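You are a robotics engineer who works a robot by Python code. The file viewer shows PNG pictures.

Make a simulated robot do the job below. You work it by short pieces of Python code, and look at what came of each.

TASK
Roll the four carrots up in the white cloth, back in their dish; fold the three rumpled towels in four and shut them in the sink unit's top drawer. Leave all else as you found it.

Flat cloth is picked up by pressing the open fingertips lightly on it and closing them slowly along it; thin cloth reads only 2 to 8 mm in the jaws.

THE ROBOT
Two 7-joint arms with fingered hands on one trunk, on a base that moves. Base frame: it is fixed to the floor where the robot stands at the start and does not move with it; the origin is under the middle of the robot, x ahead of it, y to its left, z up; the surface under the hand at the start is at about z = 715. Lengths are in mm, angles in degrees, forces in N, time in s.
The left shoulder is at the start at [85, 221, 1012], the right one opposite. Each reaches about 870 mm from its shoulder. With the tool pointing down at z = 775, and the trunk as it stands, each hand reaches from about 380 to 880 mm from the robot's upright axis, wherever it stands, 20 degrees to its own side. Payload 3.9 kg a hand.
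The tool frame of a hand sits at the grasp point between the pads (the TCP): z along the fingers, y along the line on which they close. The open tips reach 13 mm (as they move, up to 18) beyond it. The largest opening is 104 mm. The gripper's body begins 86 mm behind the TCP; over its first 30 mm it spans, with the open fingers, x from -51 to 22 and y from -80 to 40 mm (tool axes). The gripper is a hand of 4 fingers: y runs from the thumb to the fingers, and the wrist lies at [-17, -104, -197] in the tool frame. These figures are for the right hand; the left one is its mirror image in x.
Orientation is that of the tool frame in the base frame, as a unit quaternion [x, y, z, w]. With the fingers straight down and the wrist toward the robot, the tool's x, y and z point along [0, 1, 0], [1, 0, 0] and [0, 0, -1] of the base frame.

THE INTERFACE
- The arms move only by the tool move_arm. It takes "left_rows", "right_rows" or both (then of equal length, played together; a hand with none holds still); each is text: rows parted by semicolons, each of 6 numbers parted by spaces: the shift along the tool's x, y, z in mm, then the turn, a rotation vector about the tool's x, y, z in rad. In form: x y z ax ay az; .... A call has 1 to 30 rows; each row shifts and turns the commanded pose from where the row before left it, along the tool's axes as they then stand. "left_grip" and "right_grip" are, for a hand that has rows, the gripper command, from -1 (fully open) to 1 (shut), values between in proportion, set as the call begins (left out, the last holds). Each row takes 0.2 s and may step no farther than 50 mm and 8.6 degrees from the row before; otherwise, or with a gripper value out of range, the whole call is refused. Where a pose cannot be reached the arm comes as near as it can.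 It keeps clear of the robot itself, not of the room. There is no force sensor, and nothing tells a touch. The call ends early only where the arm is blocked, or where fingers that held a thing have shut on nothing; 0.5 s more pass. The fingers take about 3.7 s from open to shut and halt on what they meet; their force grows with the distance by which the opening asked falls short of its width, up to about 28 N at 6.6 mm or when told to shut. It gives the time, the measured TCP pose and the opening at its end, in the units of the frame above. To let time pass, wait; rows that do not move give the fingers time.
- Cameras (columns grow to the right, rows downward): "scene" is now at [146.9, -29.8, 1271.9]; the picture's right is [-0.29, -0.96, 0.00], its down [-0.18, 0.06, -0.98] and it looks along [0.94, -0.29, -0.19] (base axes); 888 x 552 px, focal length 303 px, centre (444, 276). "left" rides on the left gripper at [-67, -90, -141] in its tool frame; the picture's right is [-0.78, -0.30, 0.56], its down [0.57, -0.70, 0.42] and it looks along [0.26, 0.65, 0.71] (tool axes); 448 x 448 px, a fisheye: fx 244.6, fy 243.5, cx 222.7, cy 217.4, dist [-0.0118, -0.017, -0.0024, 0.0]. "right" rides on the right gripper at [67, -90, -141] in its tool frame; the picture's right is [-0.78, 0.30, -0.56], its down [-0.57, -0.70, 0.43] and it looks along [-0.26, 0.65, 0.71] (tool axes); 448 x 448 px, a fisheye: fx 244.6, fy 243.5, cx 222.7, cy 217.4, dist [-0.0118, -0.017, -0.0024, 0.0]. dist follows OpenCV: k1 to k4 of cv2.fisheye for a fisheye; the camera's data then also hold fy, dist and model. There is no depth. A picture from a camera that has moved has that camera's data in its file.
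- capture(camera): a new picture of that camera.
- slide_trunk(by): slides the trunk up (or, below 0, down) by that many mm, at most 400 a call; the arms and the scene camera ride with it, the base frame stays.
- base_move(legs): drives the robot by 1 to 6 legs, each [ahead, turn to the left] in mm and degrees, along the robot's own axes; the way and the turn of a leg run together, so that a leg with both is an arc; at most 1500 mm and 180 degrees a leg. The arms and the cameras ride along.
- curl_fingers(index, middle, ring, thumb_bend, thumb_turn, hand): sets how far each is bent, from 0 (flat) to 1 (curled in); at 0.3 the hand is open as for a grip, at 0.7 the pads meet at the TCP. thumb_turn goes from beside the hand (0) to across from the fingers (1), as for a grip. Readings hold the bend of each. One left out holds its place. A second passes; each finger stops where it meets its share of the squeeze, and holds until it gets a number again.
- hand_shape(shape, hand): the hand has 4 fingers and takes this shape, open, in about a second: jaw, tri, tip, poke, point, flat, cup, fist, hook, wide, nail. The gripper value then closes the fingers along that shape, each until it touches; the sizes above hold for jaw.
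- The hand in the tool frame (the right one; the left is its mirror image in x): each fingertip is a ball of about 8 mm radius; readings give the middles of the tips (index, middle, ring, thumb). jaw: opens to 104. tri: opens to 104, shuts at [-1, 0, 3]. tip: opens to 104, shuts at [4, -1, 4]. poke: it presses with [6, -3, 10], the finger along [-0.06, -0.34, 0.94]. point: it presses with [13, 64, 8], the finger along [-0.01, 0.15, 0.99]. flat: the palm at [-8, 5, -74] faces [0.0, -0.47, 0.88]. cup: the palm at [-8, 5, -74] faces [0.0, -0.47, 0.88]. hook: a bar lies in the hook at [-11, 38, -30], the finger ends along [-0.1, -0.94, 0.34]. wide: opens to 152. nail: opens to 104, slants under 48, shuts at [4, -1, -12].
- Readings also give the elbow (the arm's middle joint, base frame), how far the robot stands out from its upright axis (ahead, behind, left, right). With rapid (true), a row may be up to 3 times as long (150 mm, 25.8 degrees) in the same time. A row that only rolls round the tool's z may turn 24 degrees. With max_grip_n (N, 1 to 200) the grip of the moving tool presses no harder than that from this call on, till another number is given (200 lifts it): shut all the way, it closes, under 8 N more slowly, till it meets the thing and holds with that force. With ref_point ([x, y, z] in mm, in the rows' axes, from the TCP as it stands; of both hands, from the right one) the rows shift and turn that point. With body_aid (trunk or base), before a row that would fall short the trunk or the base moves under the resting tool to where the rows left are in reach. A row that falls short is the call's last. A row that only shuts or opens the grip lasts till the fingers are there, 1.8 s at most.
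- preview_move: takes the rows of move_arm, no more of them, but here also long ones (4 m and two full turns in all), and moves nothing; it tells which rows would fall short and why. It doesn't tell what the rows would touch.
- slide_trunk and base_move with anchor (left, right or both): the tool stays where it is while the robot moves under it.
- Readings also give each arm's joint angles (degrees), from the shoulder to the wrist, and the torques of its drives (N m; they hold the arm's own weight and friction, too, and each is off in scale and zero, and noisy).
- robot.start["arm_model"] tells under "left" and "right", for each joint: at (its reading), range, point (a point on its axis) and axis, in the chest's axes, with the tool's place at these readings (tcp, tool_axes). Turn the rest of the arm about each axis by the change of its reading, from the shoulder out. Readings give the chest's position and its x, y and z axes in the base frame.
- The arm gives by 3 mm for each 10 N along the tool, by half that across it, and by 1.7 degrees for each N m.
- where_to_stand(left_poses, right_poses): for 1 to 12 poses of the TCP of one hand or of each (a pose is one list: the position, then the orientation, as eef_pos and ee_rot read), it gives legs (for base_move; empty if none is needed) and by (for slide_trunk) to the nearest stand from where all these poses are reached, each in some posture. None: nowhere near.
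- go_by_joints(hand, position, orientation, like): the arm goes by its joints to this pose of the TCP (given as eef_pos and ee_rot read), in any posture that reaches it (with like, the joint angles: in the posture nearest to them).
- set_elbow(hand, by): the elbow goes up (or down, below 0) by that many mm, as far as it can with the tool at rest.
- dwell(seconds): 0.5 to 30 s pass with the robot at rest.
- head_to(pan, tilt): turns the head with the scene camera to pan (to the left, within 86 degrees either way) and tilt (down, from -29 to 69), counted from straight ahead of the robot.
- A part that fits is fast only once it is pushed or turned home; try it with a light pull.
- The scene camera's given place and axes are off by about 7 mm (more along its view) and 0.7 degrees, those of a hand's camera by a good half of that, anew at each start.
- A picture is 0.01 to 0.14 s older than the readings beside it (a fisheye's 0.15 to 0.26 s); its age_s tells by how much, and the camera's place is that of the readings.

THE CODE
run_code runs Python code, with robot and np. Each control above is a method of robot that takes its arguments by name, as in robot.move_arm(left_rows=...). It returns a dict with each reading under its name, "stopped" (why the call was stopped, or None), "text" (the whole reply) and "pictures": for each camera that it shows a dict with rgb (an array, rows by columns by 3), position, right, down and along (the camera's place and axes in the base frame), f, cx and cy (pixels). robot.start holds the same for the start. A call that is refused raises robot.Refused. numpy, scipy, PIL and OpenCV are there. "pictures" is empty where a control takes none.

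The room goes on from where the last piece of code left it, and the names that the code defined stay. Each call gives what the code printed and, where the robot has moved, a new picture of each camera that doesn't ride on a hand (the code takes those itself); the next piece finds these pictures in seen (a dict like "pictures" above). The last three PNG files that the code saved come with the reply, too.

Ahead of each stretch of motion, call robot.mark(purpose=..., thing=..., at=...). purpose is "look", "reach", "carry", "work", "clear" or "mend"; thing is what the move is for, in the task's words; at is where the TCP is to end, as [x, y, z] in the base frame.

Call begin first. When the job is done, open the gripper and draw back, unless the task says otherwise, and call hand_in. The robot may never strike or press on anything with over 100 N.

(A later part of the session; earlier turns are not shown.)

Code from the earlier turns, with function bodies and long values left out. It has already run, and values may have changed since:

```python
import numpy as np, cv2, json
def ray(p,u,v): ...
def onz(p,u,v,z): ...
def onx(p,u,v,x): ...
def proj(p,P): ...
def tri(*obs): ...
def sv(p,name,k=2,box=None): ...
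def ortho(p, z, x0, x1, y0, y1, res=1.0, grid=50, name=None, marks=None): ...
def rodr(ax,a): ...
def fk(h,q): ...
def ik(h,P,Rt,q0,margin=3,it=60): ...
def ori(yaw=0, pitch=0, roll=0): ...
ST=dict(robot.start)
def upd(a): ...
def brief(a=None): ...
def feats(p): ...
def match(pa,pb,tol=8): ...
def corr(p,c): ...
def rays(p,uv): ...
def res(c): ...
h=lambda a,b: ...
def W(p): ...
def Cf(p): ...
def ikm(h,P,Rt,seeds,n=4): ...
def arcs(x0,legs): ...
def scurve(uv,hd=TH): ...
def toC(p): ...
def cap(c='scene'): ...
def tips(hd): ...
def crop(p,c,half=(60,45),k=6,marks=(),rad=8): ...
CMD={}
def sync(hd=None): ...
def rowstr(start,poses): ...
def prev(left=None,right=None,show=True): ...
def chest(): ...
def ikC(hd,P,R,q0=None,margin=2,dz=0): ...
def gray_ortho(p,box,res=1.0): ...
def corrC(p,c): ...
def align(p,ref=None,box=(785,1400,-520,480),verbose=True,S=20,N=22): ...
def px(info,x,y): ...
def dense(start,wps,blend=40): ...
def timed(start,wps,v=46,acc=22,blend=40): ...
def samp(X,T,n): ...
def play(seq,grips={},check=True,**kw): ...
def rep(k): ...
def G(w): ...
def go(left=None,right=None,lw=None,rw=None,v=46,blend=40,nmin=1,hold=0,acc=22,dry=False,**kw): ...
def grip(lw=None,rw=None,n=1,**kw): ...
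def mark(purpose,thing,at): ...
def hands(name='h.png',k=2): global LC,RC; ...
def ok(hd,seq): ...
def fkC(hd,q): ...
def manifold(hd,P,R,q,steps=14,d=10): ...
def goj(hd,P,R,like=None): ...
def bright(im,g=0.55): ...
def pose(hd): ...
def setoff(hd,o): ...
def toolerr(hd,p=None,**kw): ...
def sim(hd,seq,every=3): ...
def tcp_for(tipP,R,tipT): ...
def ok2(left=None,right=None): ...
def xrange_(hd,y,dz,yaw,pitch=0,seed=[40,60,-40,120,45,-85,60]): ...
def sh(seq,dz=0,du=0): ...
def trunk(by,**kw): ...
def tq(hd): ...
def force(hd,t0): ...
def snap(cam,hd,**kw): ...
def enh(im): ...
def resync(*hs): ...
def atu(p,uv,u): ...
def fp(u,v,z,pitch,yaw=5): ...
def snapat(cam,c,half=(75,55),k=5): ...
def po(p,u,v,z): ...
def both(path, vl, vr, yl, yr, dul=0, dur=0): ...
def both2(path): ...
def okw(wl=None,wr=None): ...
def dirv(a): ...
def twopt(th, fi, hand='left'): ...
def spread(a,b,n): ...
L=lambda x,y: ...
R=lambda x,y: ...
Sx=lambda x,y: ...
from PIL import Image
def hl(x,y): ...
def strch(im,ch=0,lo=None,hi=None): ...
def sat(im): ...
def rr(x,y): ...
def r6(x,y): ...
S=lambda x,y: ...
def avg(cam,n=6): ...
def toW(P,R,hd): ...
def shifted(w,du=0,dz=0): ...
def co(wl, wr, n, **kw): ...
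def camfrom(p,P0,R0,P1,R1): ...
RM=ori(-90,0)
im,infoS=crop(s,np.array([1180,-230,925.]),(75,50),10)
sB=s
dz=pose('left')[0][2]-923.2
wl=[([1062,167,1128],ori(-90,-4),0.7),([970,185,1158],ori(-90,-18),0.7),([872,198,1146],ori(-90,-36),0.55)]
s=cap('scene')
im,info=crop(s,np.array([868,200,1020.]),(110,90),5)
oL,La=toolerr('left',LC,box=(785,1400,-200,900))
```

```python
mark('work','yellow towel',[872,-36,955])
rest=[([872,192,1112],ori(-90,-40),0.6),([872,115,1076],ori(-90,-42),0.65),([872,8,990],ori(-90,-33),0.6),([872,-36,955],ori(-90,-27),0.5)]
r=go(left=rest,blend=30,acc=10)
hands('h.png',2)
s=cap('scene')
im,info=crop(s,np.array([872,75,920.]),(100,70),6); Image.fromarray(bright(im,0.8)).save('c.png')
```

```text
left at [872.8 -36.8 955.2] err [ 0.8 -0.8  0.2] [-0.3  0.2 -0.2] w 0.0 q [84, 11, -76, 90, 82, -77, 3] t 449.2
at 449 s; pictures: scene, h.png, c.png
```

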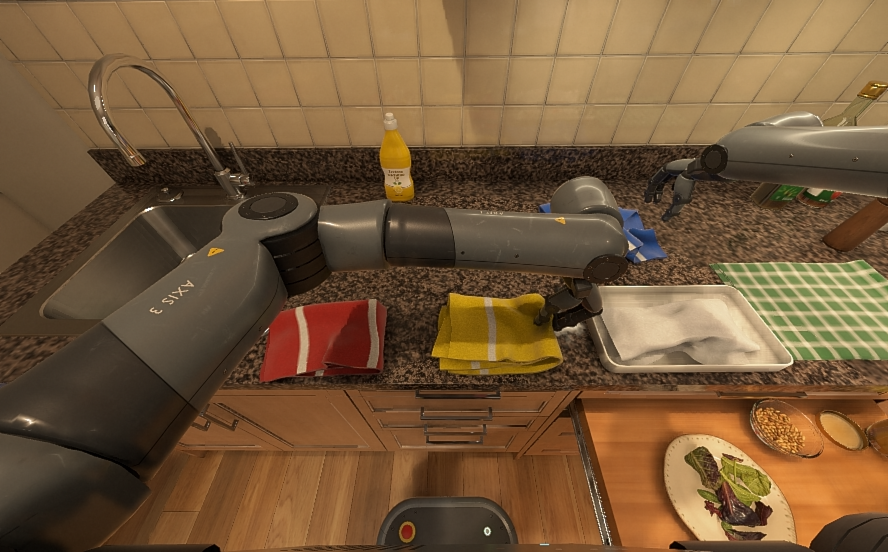

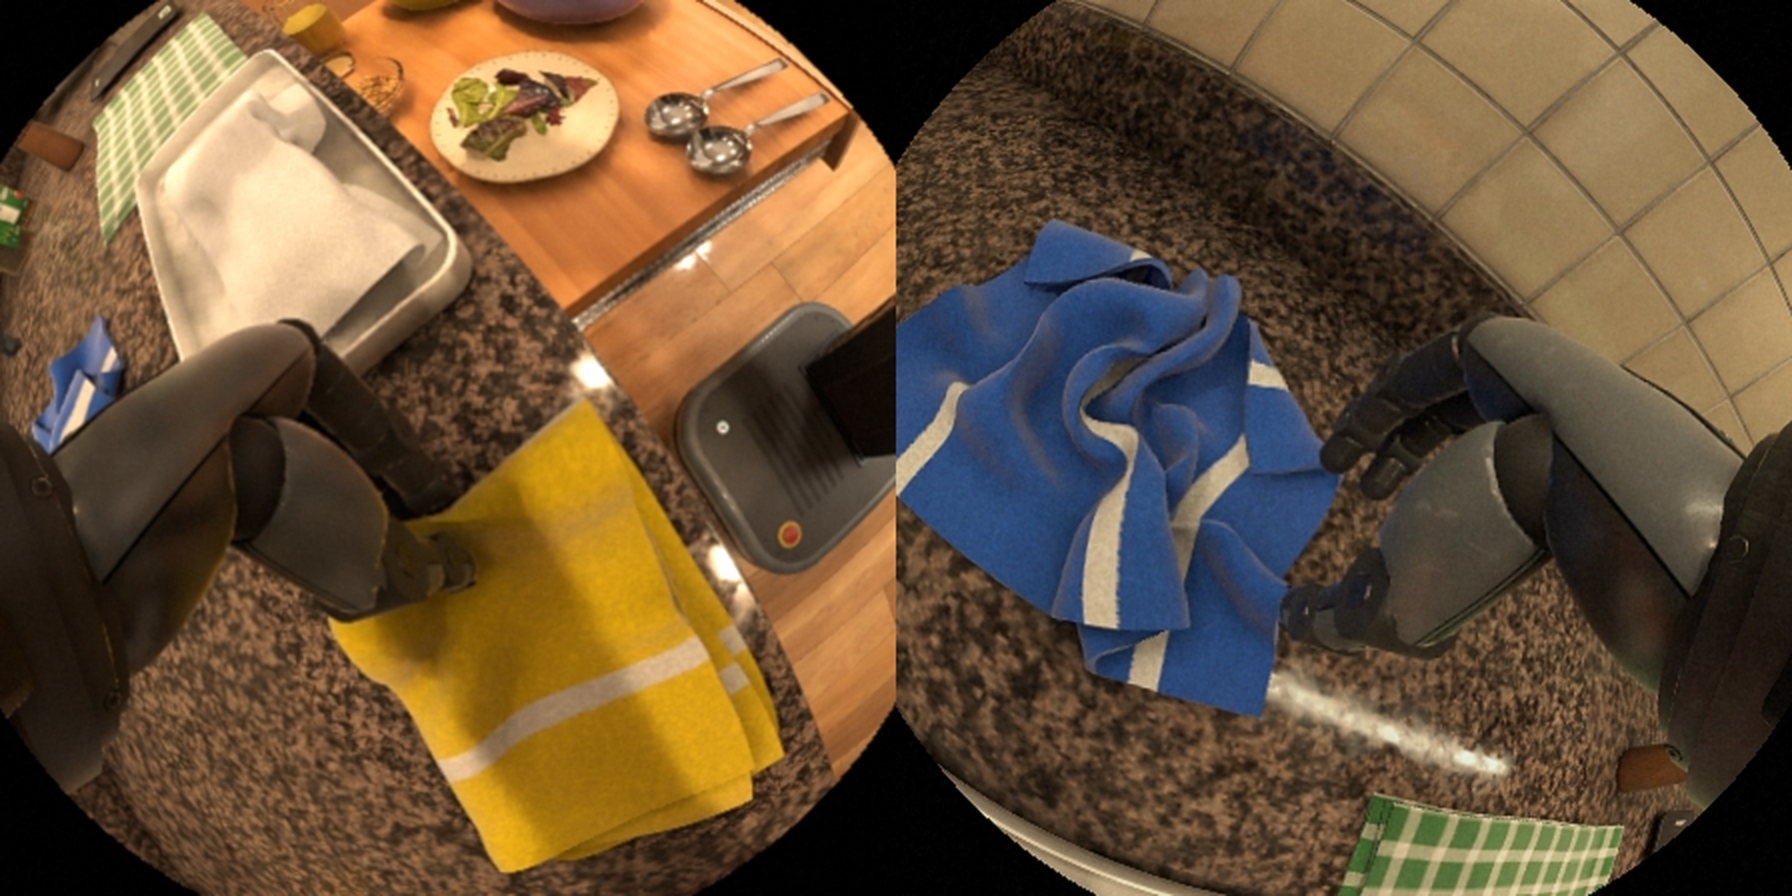

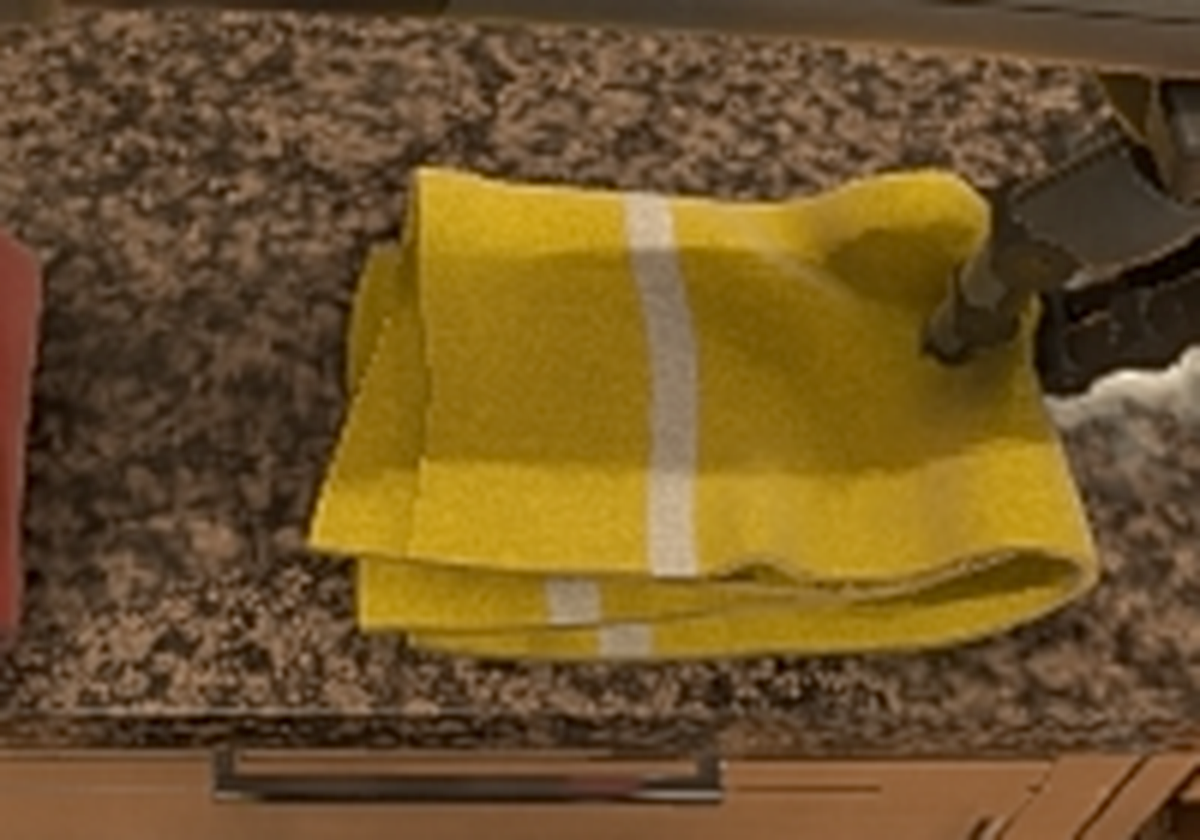

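```python
mark('clear','yellow towel',[900,-80,1015])
r=go(left=[([872,-47,955],ori(-90,-26))],lw=44,nmin=6)
r=go(left=[([872,-74,970],ori(-90,-22),0.5),([905,-80,1015],ori(-80,-10))],lw=48,blend=20,acc=12)
hands('h.png',2)
s=cap('scene')
im,info=crop(s,np.array([872,75,920.]),(100,70),6); Image.fromarray(bright(im,0.8)).save('c.png')
```

```text
left at [872.5 -48.4 955.9] err [ 0.5 -1.4  0.9] [-0.2  0.3  0.3] w 44.4 q [84, 10, -76, 88, 82, -76, 4] t 450.9
left at [ 905.7  -80.2 1016. ] err [ 0.7 -0.2  1. ] [-0.3  0.1  0.2] w 47.5 q [83, 15, -69, 91, 78, -67, 12] t 452.5
at 452 s; pictures: scene, h.png, c.png
```

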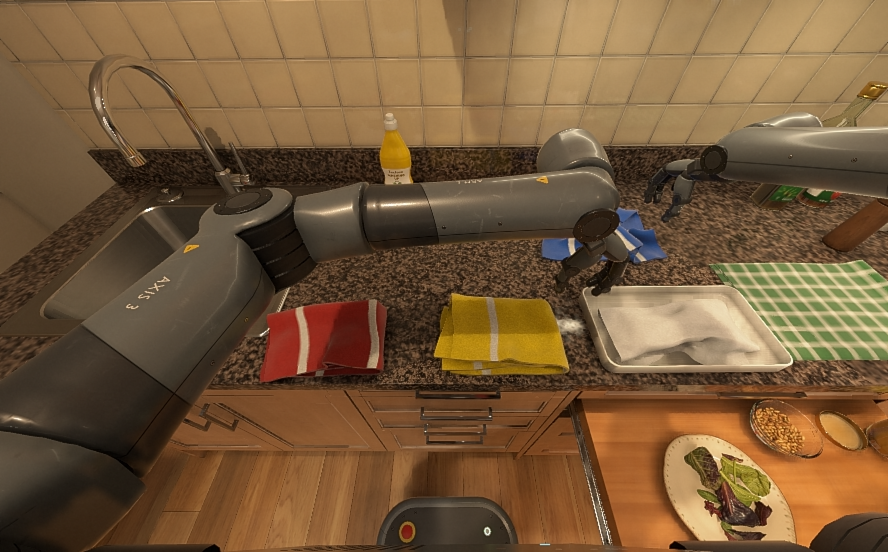

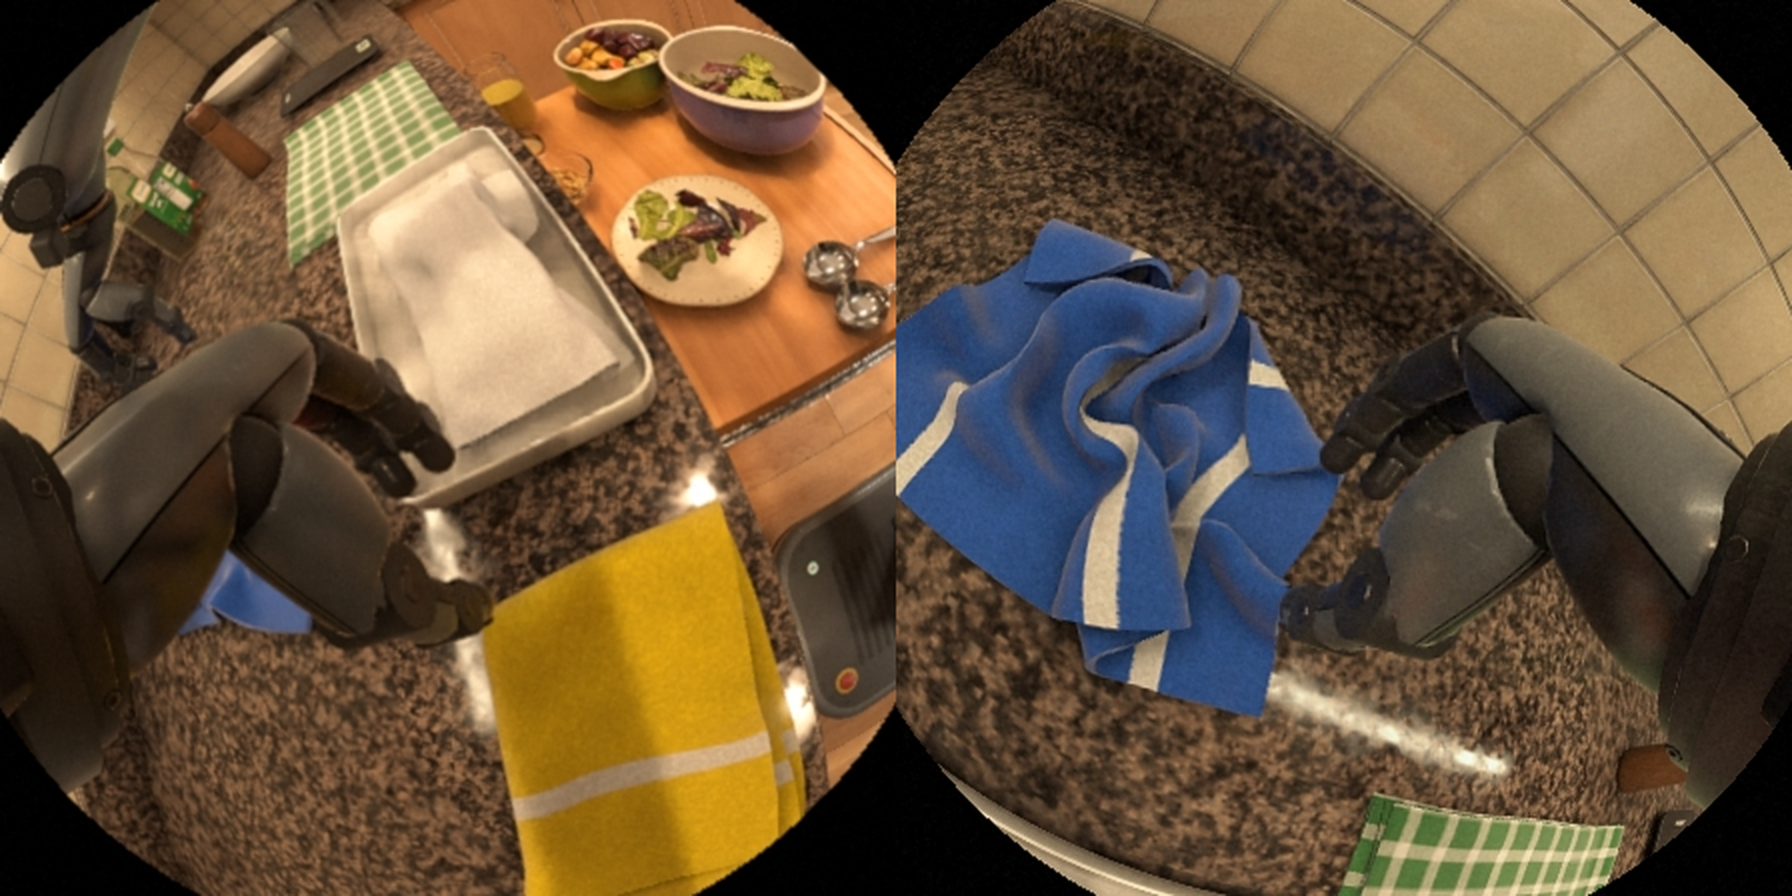

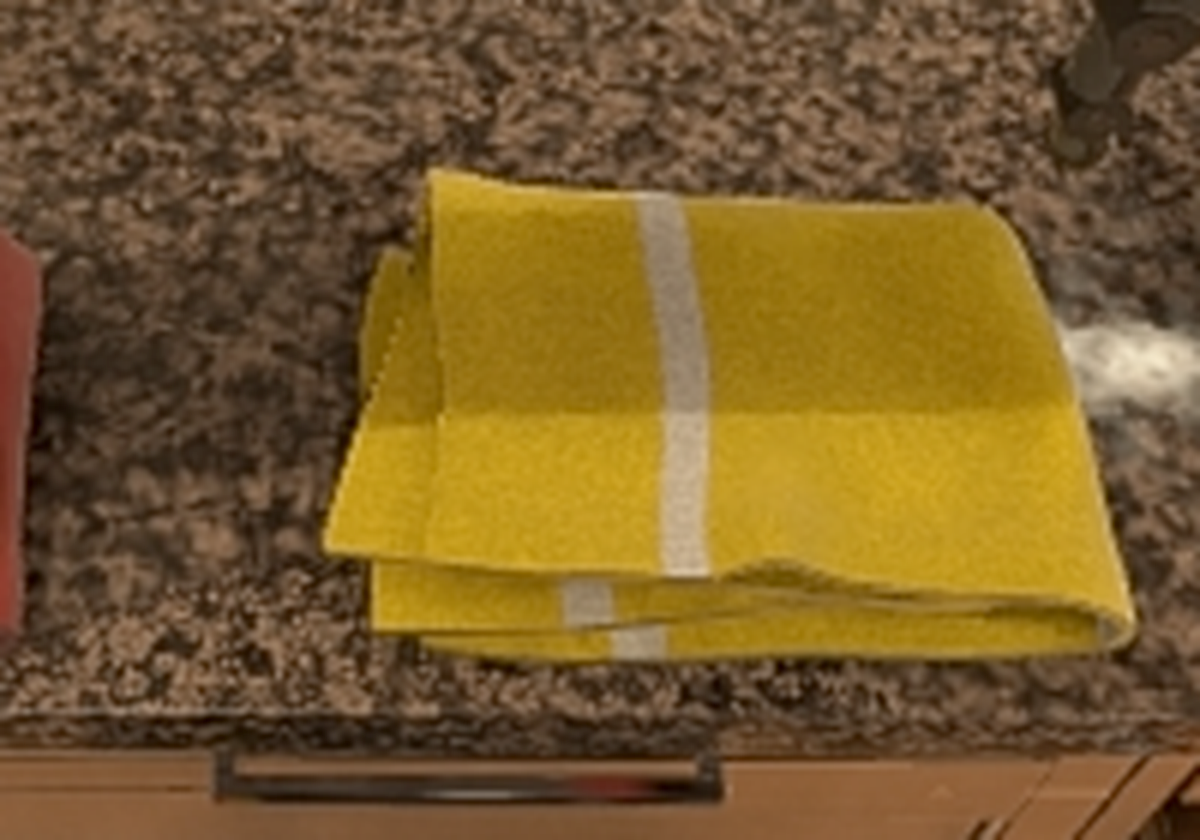

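```python
oR,Ra=toolerr('right',avg('right')); RB1=Ra
im,infoR=crop(Ra,np.array([1170,-250,925.]),(125,135),5); Image.fromarray(bright(im,0.6)).save('c.png')
ims=[bright(ortho(p,913,1040,1340,-400,-60,res=0.4,grid=20),0.6) for p in (sB,Ra)]
Image.fromarray(np.hstack(ims)).save('o.png')
```

```text
n 103 med 0.12 c [-0.24 -1.14  0.09  4.19  0.47  0.78]
right camera says TCP shift [7.1 0.  2.9] OFF [5.3 2.2 2.5]
at 452 s; pictures: c.png, o.png
```

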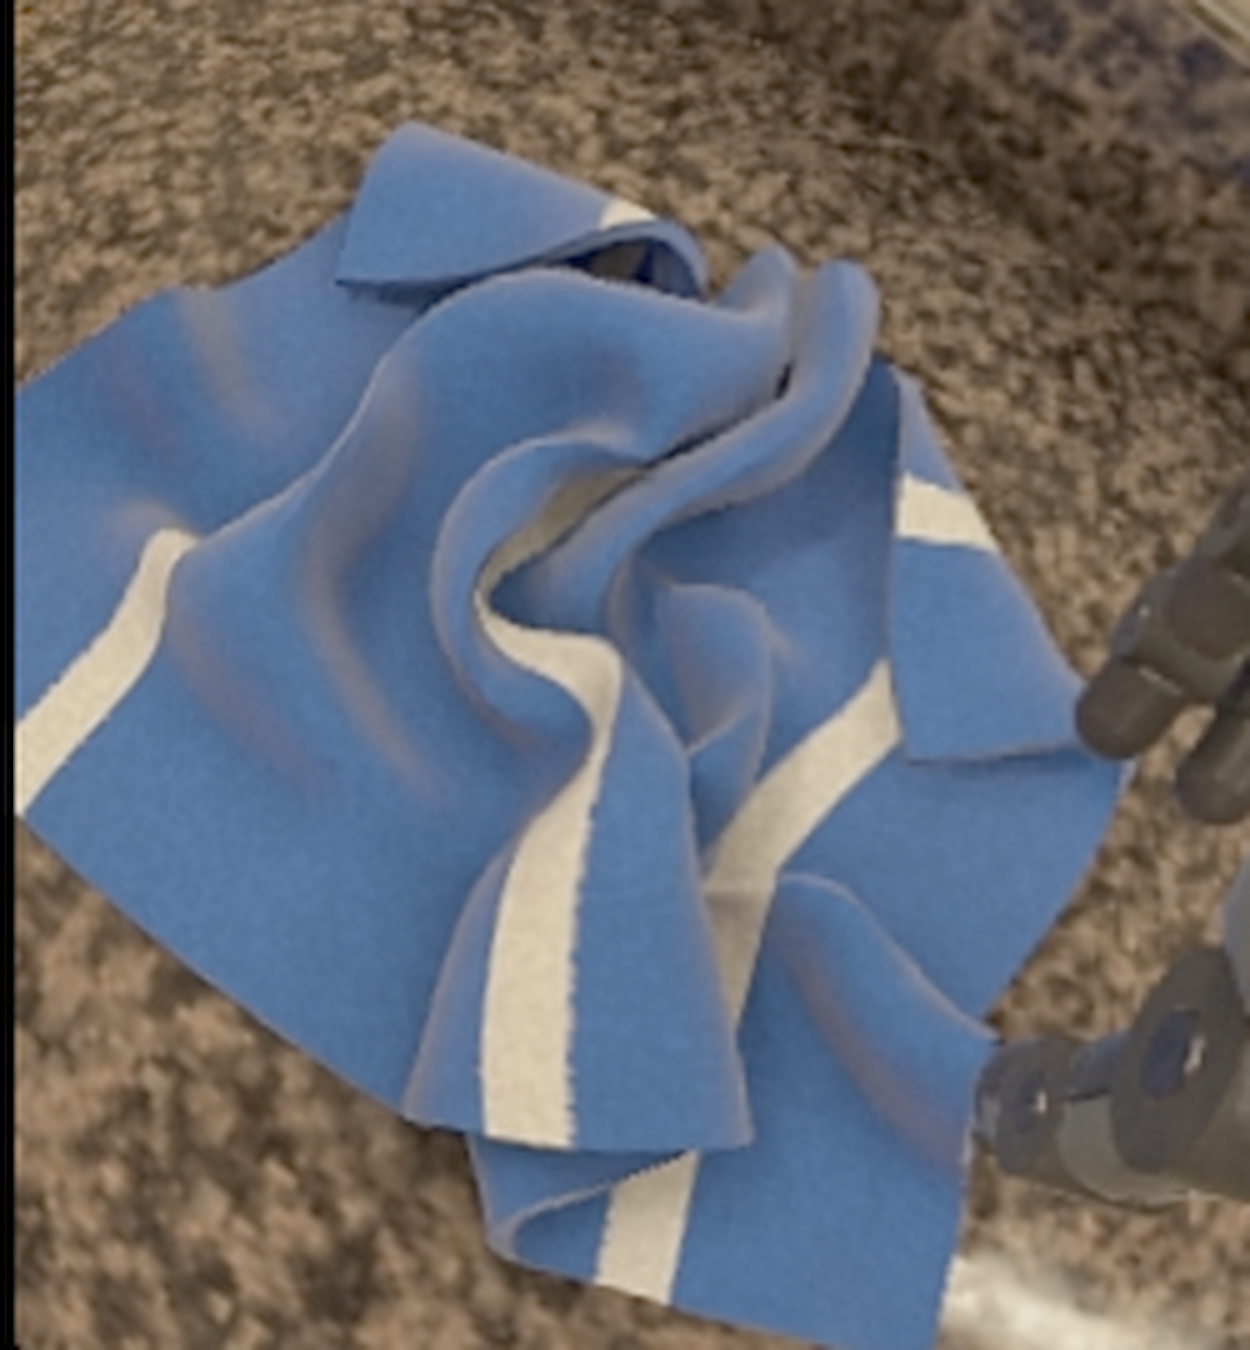

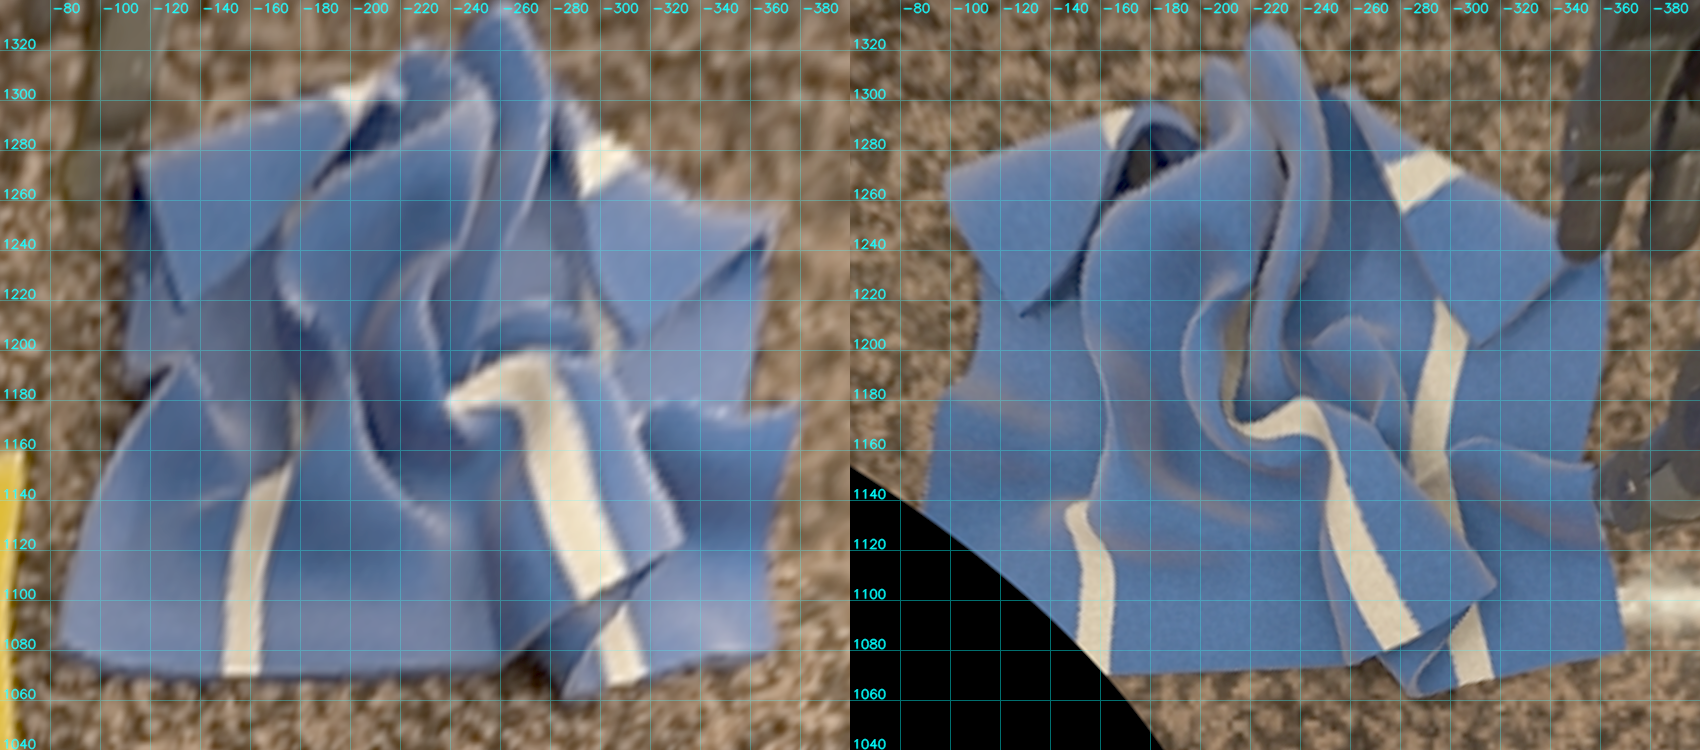

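```python
S=lambda x,y:(sB,*px(infoS,x,y)); Q=lambda x,y:(RB1,*px(infoR,x,y))
print('nr',onz(sB,*px(infoS,1487,828),912).round(), onz(RB1,(1262-896)/2-.5,715/2-.5,912).round())
print('r ridge',tri(S(1350,555),Q(995,1040)))
print('r ridge mid',tri(S(1130,548),Q(815,878)))
print('r fold',tri(S(1188,372),Q(1128,750)))
print('fr',tri(S(1035,485),Q(910,762)))
print('nl',onz(sB,*px(infoS,235,825),912).round())
print('l ridge',tri(S(335,503),Q(170,293)))
print('l foot',tri(S(262,520),Q(235,280)))
print('l fold',tri(S(212,320),Q(410,122)))
print('fl',tri(S(328,455),Q(338,283)))
print('flap',tri(S(1248,695),Q(750,1140)))
print('centre ridge',tri(S(900,500),Q(610,650)))
```

```text
nr [1081. -370.  912.] [1082. -371.  912.]
r ridge (array([1137.5, -344.9,  946.2]), [1.3, 1.3])
r ridge mid (array([1149.7, -302. ,  938.6]), [1.4, 1.4])
r fold (array([1229.6, -354.3,  928. ]), [0.1, 0.1])
fr (array([1201.9, -311.4,  913.1]), [0.6, 0.6])
nl [1083.  -82.  912.]
l ridge (array([1166., -117.,  939.]), [0.3, 0.3])
l foot (array([1192.5, -110.2,  914. ]), [2.3, 2.3])
l fold (array([1257.2, -108.1,  926.2]), [0.6, 0.6])
fl (array([1210.9, -131. ,  917.1]), [0.1, 0.1])
flap (array([1101.4, -313.1,  934.7]), [0.2, 0.2])
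centre ridge (array([1159.1, -247. ,  947. ]), [2.2, 2.2])
at 452 s; pictures: none, as the robot has not moved
```

```python
PLb,RLb,wLb=twopt([1103,-73,918],[1092.5,-137,920]); PRb,RRb,wRb=twopt([1097.5,-382,918],[1087,-321,920])
print(PLb,wLb,PRb,wRb, np.degrees(np.arctan2(RLb[1,1],RLb[0,1])),np.degrees(np.arctan2(RRb[1,1],RRb[0,1])))
L2,R2=both2([(1060,-40,1060,-92,1060,-330,1060,92,0),(1005,193,1215,-90,1005,-133,1215,90,0),(1060,193,1130,-90,1060,-133,1130,90,-15),(1200,193,1010,-90,1200,-133,1010,90,-15),(1035,193,945,-90,1035,-133,945,90,0)])
WL=[(PLb+[0,0,65],RLb),(PLb,RLb)]+[w[:2] for w in L2]; WR=[([1100,-345,1005],ori(50,0)),(PRb,RRb)]+[w[:2] for w in R2]
for du,dz in [(70,0),(80,0),(70,60)]:
    print(du,dz,okw(shifted(WL,du,dz),shifted(WR,du,dz)))
for hd,w in(('left',WL),('right',WR)):
    X,T=timed(CMD[hd],shifted(w,70,0),v=46,blend=5,acc=22); sim(hd,samp(X,T,48),4)
```

```text
[1097.67414161 -105.46237496  922.42059277] 48.18643926122006 [1092.17158424 -351.04444179  922.42144965] 45.229395282046795 -99.31708606912622 99.7666793957727
70 0 ['left hand would fall short: row 2, 6 (row 2: the arm is stretched; short by 22.0 mm and 0.0 degrees; another posture of the arm reaches the last pose; with body_aid the r', 'right hand would fall short: row 3, 4, 5, 6, 7 (row 3: joint 4 at its end (1 is at the shoulder); short by 118.0 mm and 7.0 degrees; another posture of the arm reaches th']
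80 0 ['left hand would fall short: row 6 (row 6: the arm is stretched; short by 16.0 mm and 0.0 degrees; another posture of the arm reaches the last pose; with body_aid the robo', 'right hand would fall short: row 6 (row 6: the arm is stretched; short by 19.0 mm and 0.0 degrees; another posture of the arm reaches the last pose; with body_aid the rob']
70 60 ['left hand would fall short: row 1, 2, 6 (row 1: the arm is stretched; short by 5.0 mm and 1.0 degrees; another posture of the arm reaches the last pose; with body_aid the', 'right hand would fall short: row 2, 6 (row 2: the arm is stretched; short by 18.0 mm and 10.0 degrees; another posture of the arm reaches the last pose; with body_aid the']
left [ 909.  -81. 1014.] [ 83  15 -69  90  78 -67  10] 0.1 elb [ 830.  327. 1204.]
left [980. -96. 998.] [ 82   8 -64  68  89 -63 -21] 0.2 elb [ 823.  296. 1192.]
left [1028. -105.  940.] [ 86 -14 -50  21  94 -65 -60] 1.2 elb [ 781.  195. 1196.]
left [1008.  -71.  996.] [ 102  -17 -107    4  162  -73  -64] 25.8 elb [ 764.  167. 1227.]
left [ 985.  -20. 1074.] [ 109  -12 -105    4  162  -87  -58] 60.4 elb [ 772.  176. 1265.]
left [ 966.   61. 1127.] [ 111   -4 -103    4  162 -101  -59] 93.9 elb [ 787.  203. 1293.]
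left [ 947.  141. 1180.] [ 113    5 -101    4  162 -113  -60] 119.5 elb [ 799.  238. 1322.]
left [ 955.  193. 1184.] [ 110   10 -101    4  162 -113  -61] 115.1 elb [ 811.  267. 1319.]
left [1015.  193. 1108.] [ 101   10 -101    4  162 -113  -65] 59.3 elb [ 823.  282. 1276.]
left [1090.  193. 1044.] [  96   10 -104    4  162  -97  -71] 6.9 elb [ 826.  289. 1247.]
left [1086.  193.  993.] [ 67  25 -35  57  91 -91 -50] 0.0 elb [ 816.  408. 1152.]
left [996. 193. 957.] [ 45  37 -35  99  84 -82 -37] 0.0 elb [ 749.  494. 1082.]
left [965. 193. 945.] [ 39  40 -36 108  80 -79 -35] 0.1 elb [ 724.  513. 1068.]
right [1137. -330. 1005.] [  97   82 -118   82  105  -29   14] 0.1 elb [ 700. -314. 1322.]
right [1096. -336. 1005.] [  90   89 -106   82  125  -36  -24] 0.1 elb [ 670. -334. 1312.]
right [1048. -343. 1005.] [ 83  92 -97  78 140 -51 -57] 0.0 elb [ 652. -343. 1305.]
right [1028. -347.  982.] [ 77  86 -93  65 148 -68 -83] 0.1 elb [ 679. -335. 1284.]
right [1024. -349.  946.] [  71   71  -88   43  148  -86 -106] 0.2 elb [ 733. -304. 1242.]
right [1012. -344.  966.] [  74   71  -90   44  146  -94 -113] 0.4 elb [ 736. -301. 1251.]
right [ 984. -307. 1078.] [ 88  91 -91  74 145 -89 -93] 0.0 elb [ 659. -337. 1318.]
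right [ 956. -210. 1154.] [ 98  99 -88  96 144 -85 -73] 0.0 elb [ 620. -343. 1340.]
right [ 950. -133. 1191.] [103  94 -85 100 146 -84 -59] 0.0 elb [ 640. -333. 1351.]
right [1031. -133. 1095.] [ 93  71 -89  71 146 -89 -67] 0.1 elb [ 746. -278. 1317.]
right [1127. -133. 1013.] [  75   35  -33   27   92 -106  -77] 14.8 elb [ 824. -164. 1212.]
right [1014. -133.  964.] [ 35  56 -20  90 100 -92 -60] 0.0 elb [ 696. -301. 1113.]
right [ 965. -133.  945.] [ 20  62 -14 106 100 -85 -60] 0.2 elb [ 637. -330. 1106.]
at 452 s; pictures: scene
```

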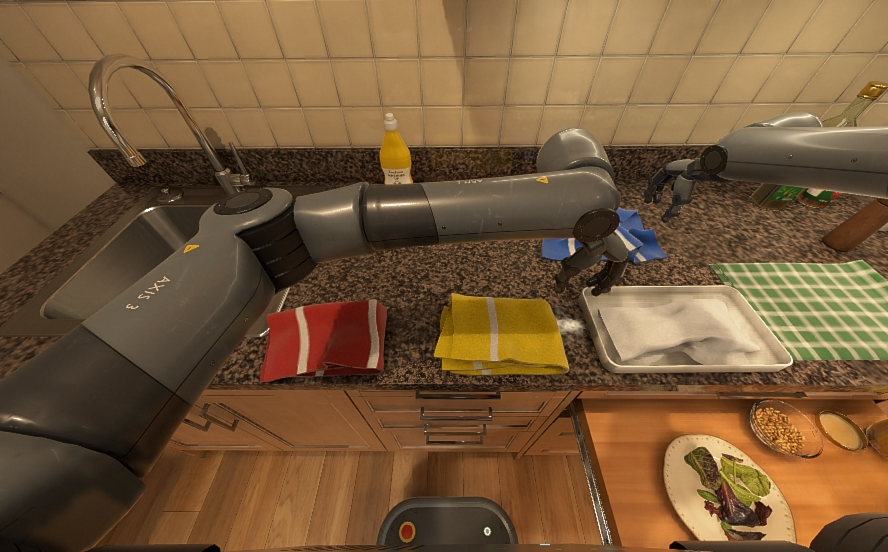

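```python
oL,La=toolerr('left',avg('left'),box=(785,1400,-200,900)); s=avg('scene')
a,iA=crop(s,np.array([760,137,300.]),(100,75),5); b,iB=crop(La,np.array([640,100,200.]),(75,75),5)
Image.fromarray(bright(np.hstack([a,b]),0.6)).save('c.png')
print(s['position'],La['position'])
```

```text
n 54 med 0.15 c [-0.31  1.26 -0.28 -4.66  2.44 -0.73]
left camera says TCP shift [-8.3  1.2 -2.1] OFF [-8.   3.5 -3.5]
[ 589.59701793  135.23926521 1417.74323123] [ 832.64960628  -28.34987234 1172.66960644]
at 452 s; pictures: c.png
```

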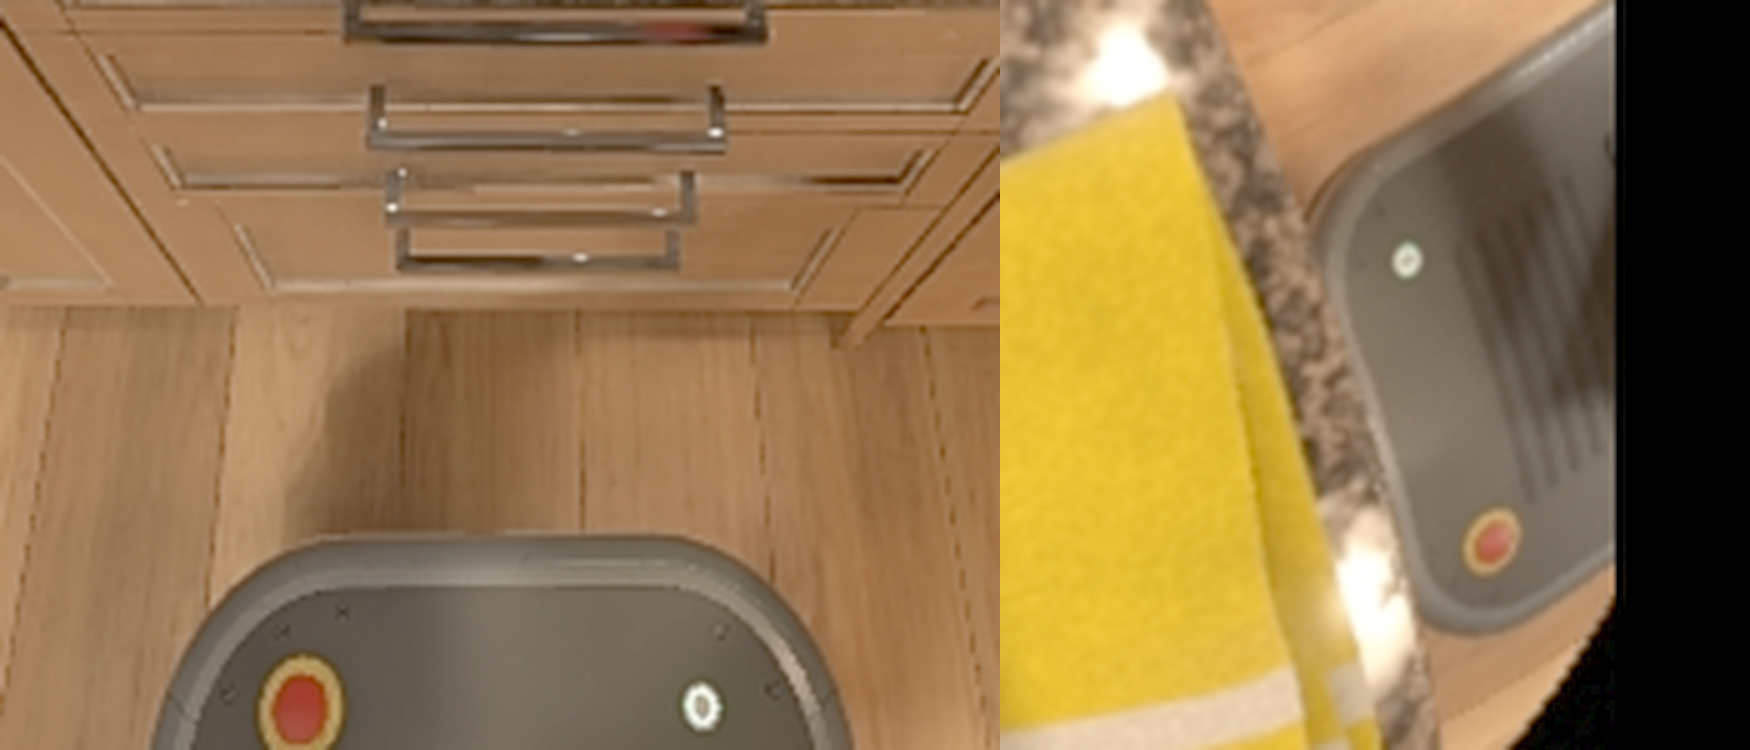

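```python
print('button',tri((s,*px(iA,301,708)),(La,*px(iB,1492-1000,541))),'white',tri((s,*px(iA,702,706)),(La,*px(iB,1407-1000,259))))
for z in (100,200,250): print('base front',z,onz(s,*px(iA,500,535),z).round())
def onu(p,uv,u):
    o,d=ray(p,*uv); return o+d*(u-o[0])/d[0]
for nm,l,r_,post in [('h1',(347,33),(767,33),(353,3)),('h2',(368,142),(727,144),(377,88)),('h3',(386,218),(696,219),(395,172)),('h4',(397,264),(680,264),(404,230))]:
    o,d1=ray(s,*px(iA,*l)); o,d2=ray(s,*px(iA,*r_))
    for u in (770,780,790): 
        a,b=onu(s,px(iA,*l),u),onu(s,px(iA,*r_),u); print(nm,u,a.round(),b.round(),round(a[1]-b[1]))
for u in (800,820): print('bottom edge',onu(s,px(iA,500,308),u).round())
print('floor pt',onz(s,*px(iA,845,347),0).round())
```

```text
button (array([599.7, 256.2, 256.5]), [0.4, 0.4]) white (array([601.9,  20.6, 253.6]), [0.4, 0.4])
base front 100 [695. 140. 100.]
base front 200 [687. 140. 200.]
base front 250 [683. 140. 250.]
h1 770 [770. 189. 894.] [770.  47. 895.] 143
h1 780 [780. 192. 865.] [780.  42. 866.] 150
h1 790 [790. 195. 836.] [790.  37. 837.] 158
h2 770 [770. 191. 768.] [770.  46. 767.] 145
h2 780 [780. 194. 732.] [780.  41. 731.] 153
h2 790 [790. 197. 696.] [790.  36. 695.] 161
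h3 770 [770. 191. 650.] [770.  48. 650.] 143
h3 780 [780. 194. 607.] [780.  43. 607.] 151
h3 790 [790. 197. 564.] [790.  38. 565.] 159
h4 770 [770. 191. 559.] [770.  47. 561.] 143
h4 780 [780. 194. 511.] [780.  43. 514.] 151
h4 790 [790. 197. 464.] [790.  38. 466.] 159
bottom edge [800. 140. 295.]
bottom edge [820. 140. 188.]
floor pt [ 828. -139.    0.]
at 452 s; pictures: none, as the robot has not moved
```

```python
PLb,RLb,wLb=twopt([1100,-73,918],[1092.5,-137,920]); PRb,RRb,wRb=twopt([1095,-382,918],[1087,-321,920])
L2,R2=both2([(1060,-30,1060,-90,1060,-310,1060,90,0),(990,205,1205,-88,990,-121,1205,88,0),(1050,205,1125,-86,1050,-121,1125,86,-10),(1175,205,1005,-84,1175,-121,1005,84,-6),(1010,205,945,-90,1010,-121,945,90,0)])
WL=[(PLb+[0,0,65],RLb),(PLb,RLb)]+[w[:2] for w in L2]; WR=[([1100,-345,1005],ori(50,0)),(PRb,RRb)]+[w[:2] for w in R2]
for du,dz in [(90,0),(95,0)]:
    print(du,dz,okw(shifted(WL,du,dz),shifted(WR,du,dz)))
for hd,w in(('left',WL),('right',WR)):
    X,T=timed(CMD[hd],shifted(w,90,0),v=46,blend=5,acc=22); sim(hd,samp(X,T,48),4)
```

```text
90 0 OK
95 0 OK
left [ 909.  -81. 1014.] [ 83  15 -69  91  78 -67  10] 0.1 elb [ 830.  328. 1204.]
left [971. -97. 997.] [ 81   9 -65  72  87 -62 -18] 0.1 elb [ 824.  304. 1188.]
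left [1006. -105.  931.] [ 78  -2 -62  49  93 -59 -43] 0.1 elb [ 806.  259. 1164.]
left [986. -63. 999.] [ 78  15 -63  76  90 -61 -24] 0.0 elb [ 827.  337. 1181.]
left [ 964.   -9. 1073.] [ 79  28 -58  94  91 -67 -13] 0.0 elb [ 828.  400. 1208.]
left [ 940.   70. 1122.] [ 76  43 -51 108  97 -72 -11] 0.0 elb [ 809.  472. 1222.]
left [ 916.  150. 1171.] [ 73  56 -40 117 108 -77 -12] 0.0 elb [ 773.  533. 1238.]
left [ 919.  205. 1180.] [ 69  63 -35 115 115 -81 -16] 0.0 elb [ 749.  561. 1240.]
left [ 980.  205. 1106.] [ 67  54 -43 100 111 -82 -24] 0.0 elb [ 773.  531. 1210.]
left [1050.  205. 1039.] [ 67  45 -48  84 104 -79 -35] 0.0 elb [ 794.  494. 1188.]
left [1039.  205.  988.] [ 62  46 -50  89 100 -72 -38] 0.0 elb [ 781.  507. 1165.]
left [950. 205. 956.] [ 51  57 -51 113  95 -64 -32] 0.0 elb [ 732.  560. 1150.]
left [920. 205. 945.] [ 47  60 -52 120  92 -61 -30] 0.1 elb [ 716.  574. 1148.]
right [1137. -330. 1005.] [  97   82 -118   82  105  -29   15] 0.1 elb [ 699. -314. 1322.]
right [1089. -336. 1005.] [  91   90 -107   84  123  -35  -22] 0.1 elb [ 663. -336. 1315.]
right [1034. -342. 1005.] [ 85  96 -99  83 139 -49 -55] 0.0 elb [ 637. -347. 1310.]
right [1008. -347.  984.] [ 79  91 -96  73 149 -64 -82] 0.0 elb [ 657. -343. 1296.]
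right [1004. -349.  947.] [  73   79  -93   55  150  -81 -104] 0.1 elb [ 706. -323. 1260.]
right [ 991. -338.  965.] [  75   79  -93   58  148  -87 -110] 0.0 elb [ 706. -322. 1269.]
right [ 964. -293. 1073.] [ 89  97 -92  84 144 -84 -89] 0.0 elb [ 633. -345. 1322.]
right [ 929. -199. 1145.] [ 98 105 -88 105 144 -81 -70] 0.0 elb [ 590. -351. 1337.]
right [ 914. -121. 1186.] [103 103 -84 113 145 -79 -54] 0.0 elb [ 601. -345. 1346.]
right [ 995. -121. 1092.] [ 94  84 -89  93 143 -75 -61] 0.0 elb [ 692. -316. 1329.]
right [1084. -121. 1006.] [ 86  65 -89  68 141 -72 -71] 0.1 elb [ 766. -267. 1282.]
right [ 968. -121.  962.] [ 83  87 -94 105 138 -55 -73] 0.0 elb [ 679. -332. 1300.]
right [ 920. -121.  945.] [ 82  94 -97 116 135 -50 -74] 0.1 elb [ 645. -346. 1304.]
at 452 s; pictures: scene
```

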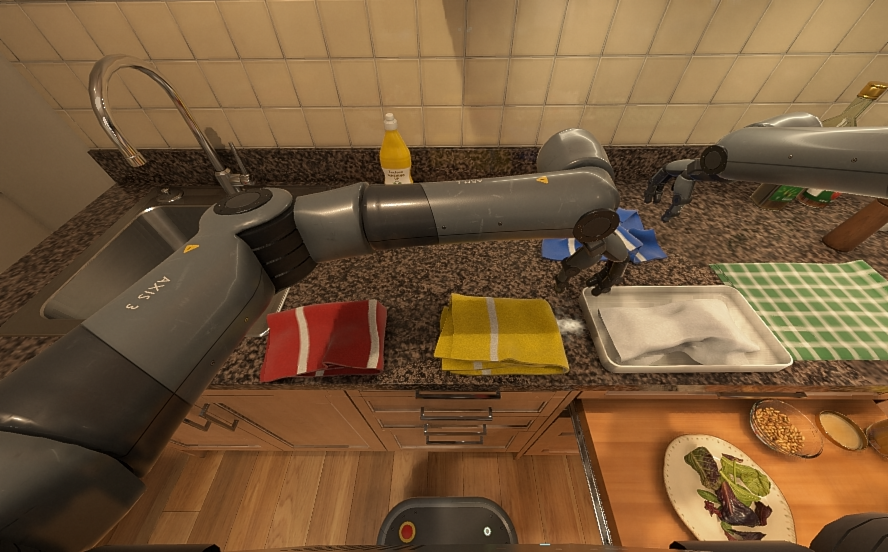

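```python
setoff('left',np.array([-8,2.5,-3])); setoff('right',np.array([7.5,3.5,1.0])); sync()
mark('reach','blue towel',[1096,-105,985])
wl=[([1004,-103,985],RLb)]; wr=[([1070,-345,1010],ori(50,0)),([1000,-353,988],RRb)]
r=go(left=wl,right=wr,lw=wLb,rw=wRb,blend=50)
r=upd(robot.base_move(legs=[[90,0]])); sync(); print(r['stopped'],ST['robot x, y, heading'],pose('left')[0],pose('right')[0])
hands('h.png',2)
```

```text
left at [1003.2 -104.2  984.7] err [-0.8 -1.2 -0.3] [ 0.4  0.2 -0.1] w 47.5 q [81, 2, -60, 55, 93, -63, -37] t 455.8
right at [1000.2 -353.8  987.3] err [ 0.2 -0.8 -0.7] [-0.3 -0.7  0.2] w 44.7 q [72, 77, -84, 50, 142, -95, -112] t 455.8
None [554.1, 88.1, -4.9] [1095.55736547 -104.72234426  982.8       ] [1091.98673727 -354.30381033  985.2       ]
at 458 s; pictures: scene, h.png
```

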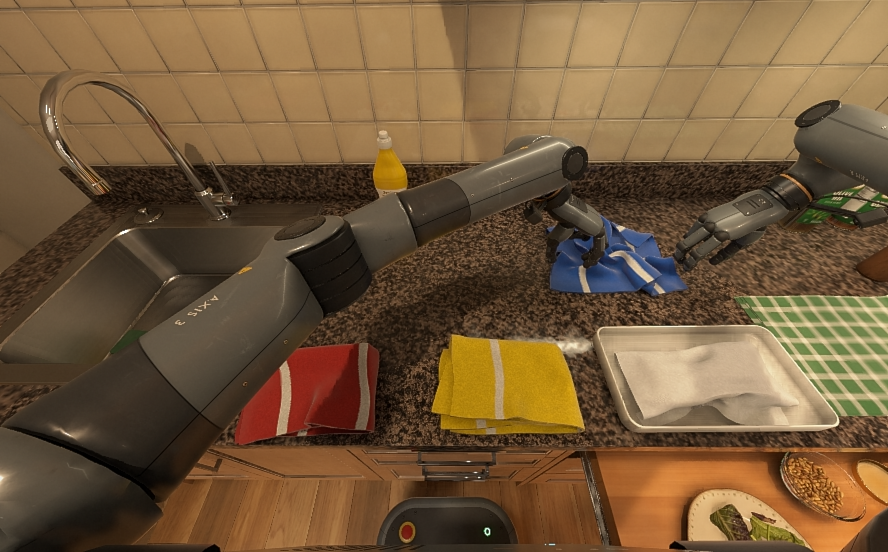

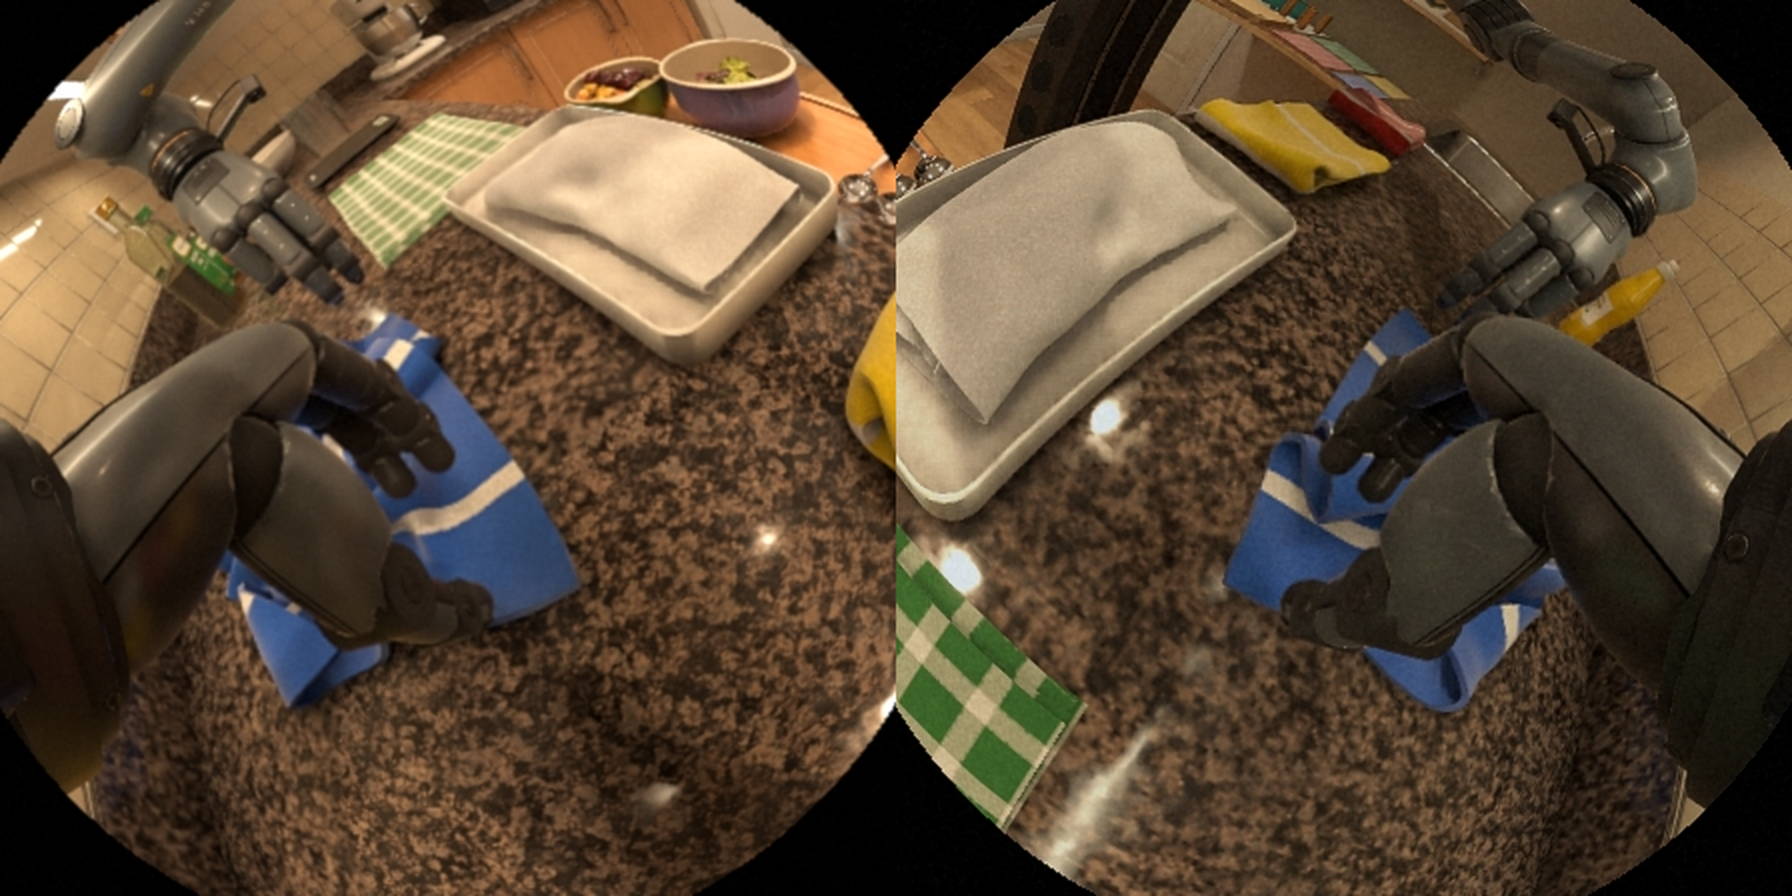

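```python
oL,La=toolerr('left',avg('left'),box=(785,1400,-500,900)); oR,Ra=toolerr('right',avg('right'))
s=avg('scene'); s2,c=align(s); print(c)
def tipsat(P,R,hd): return P+np.array(ST[hd+'_fingertips'])[[0,1,3]]@R.T
M=np.vstack([tipsat(PLb,RLb,'left'),tipsat(PRb,RRb,'right')])
ims=[bright(ortho(p,913,1030,1180,-410,-50,res=0.3,grid=20,marks=M),0.6) for p in (s2,La,Ra)]
Image.fromarray(np.vstack(ims)).save('o.png')
```

```text
n 142 med 0.11 c [-0.44  1.24 -0.31 -3.    3.49 -3.93]
left camera says TCP shift [-6.5  2.2 -4.3] OFF [-8.   2.5 -3. ]
n 169 med 0.08 c [-0.06 -1.08 -0.29  3.89  3.06 -1.47]
right camera says TCP shift [ 7.   2.6 -0.5] OFF [7.5 3.5 1. ]
n 263 med 0.08 c [-0.02  0.04  0.02  1.67  0.03 -0.51]
[-0.01637236  0.04233024  0.01595962  1.66884303  0.02994117 -0.51108085]
at 458 s; pictures: o.png
```

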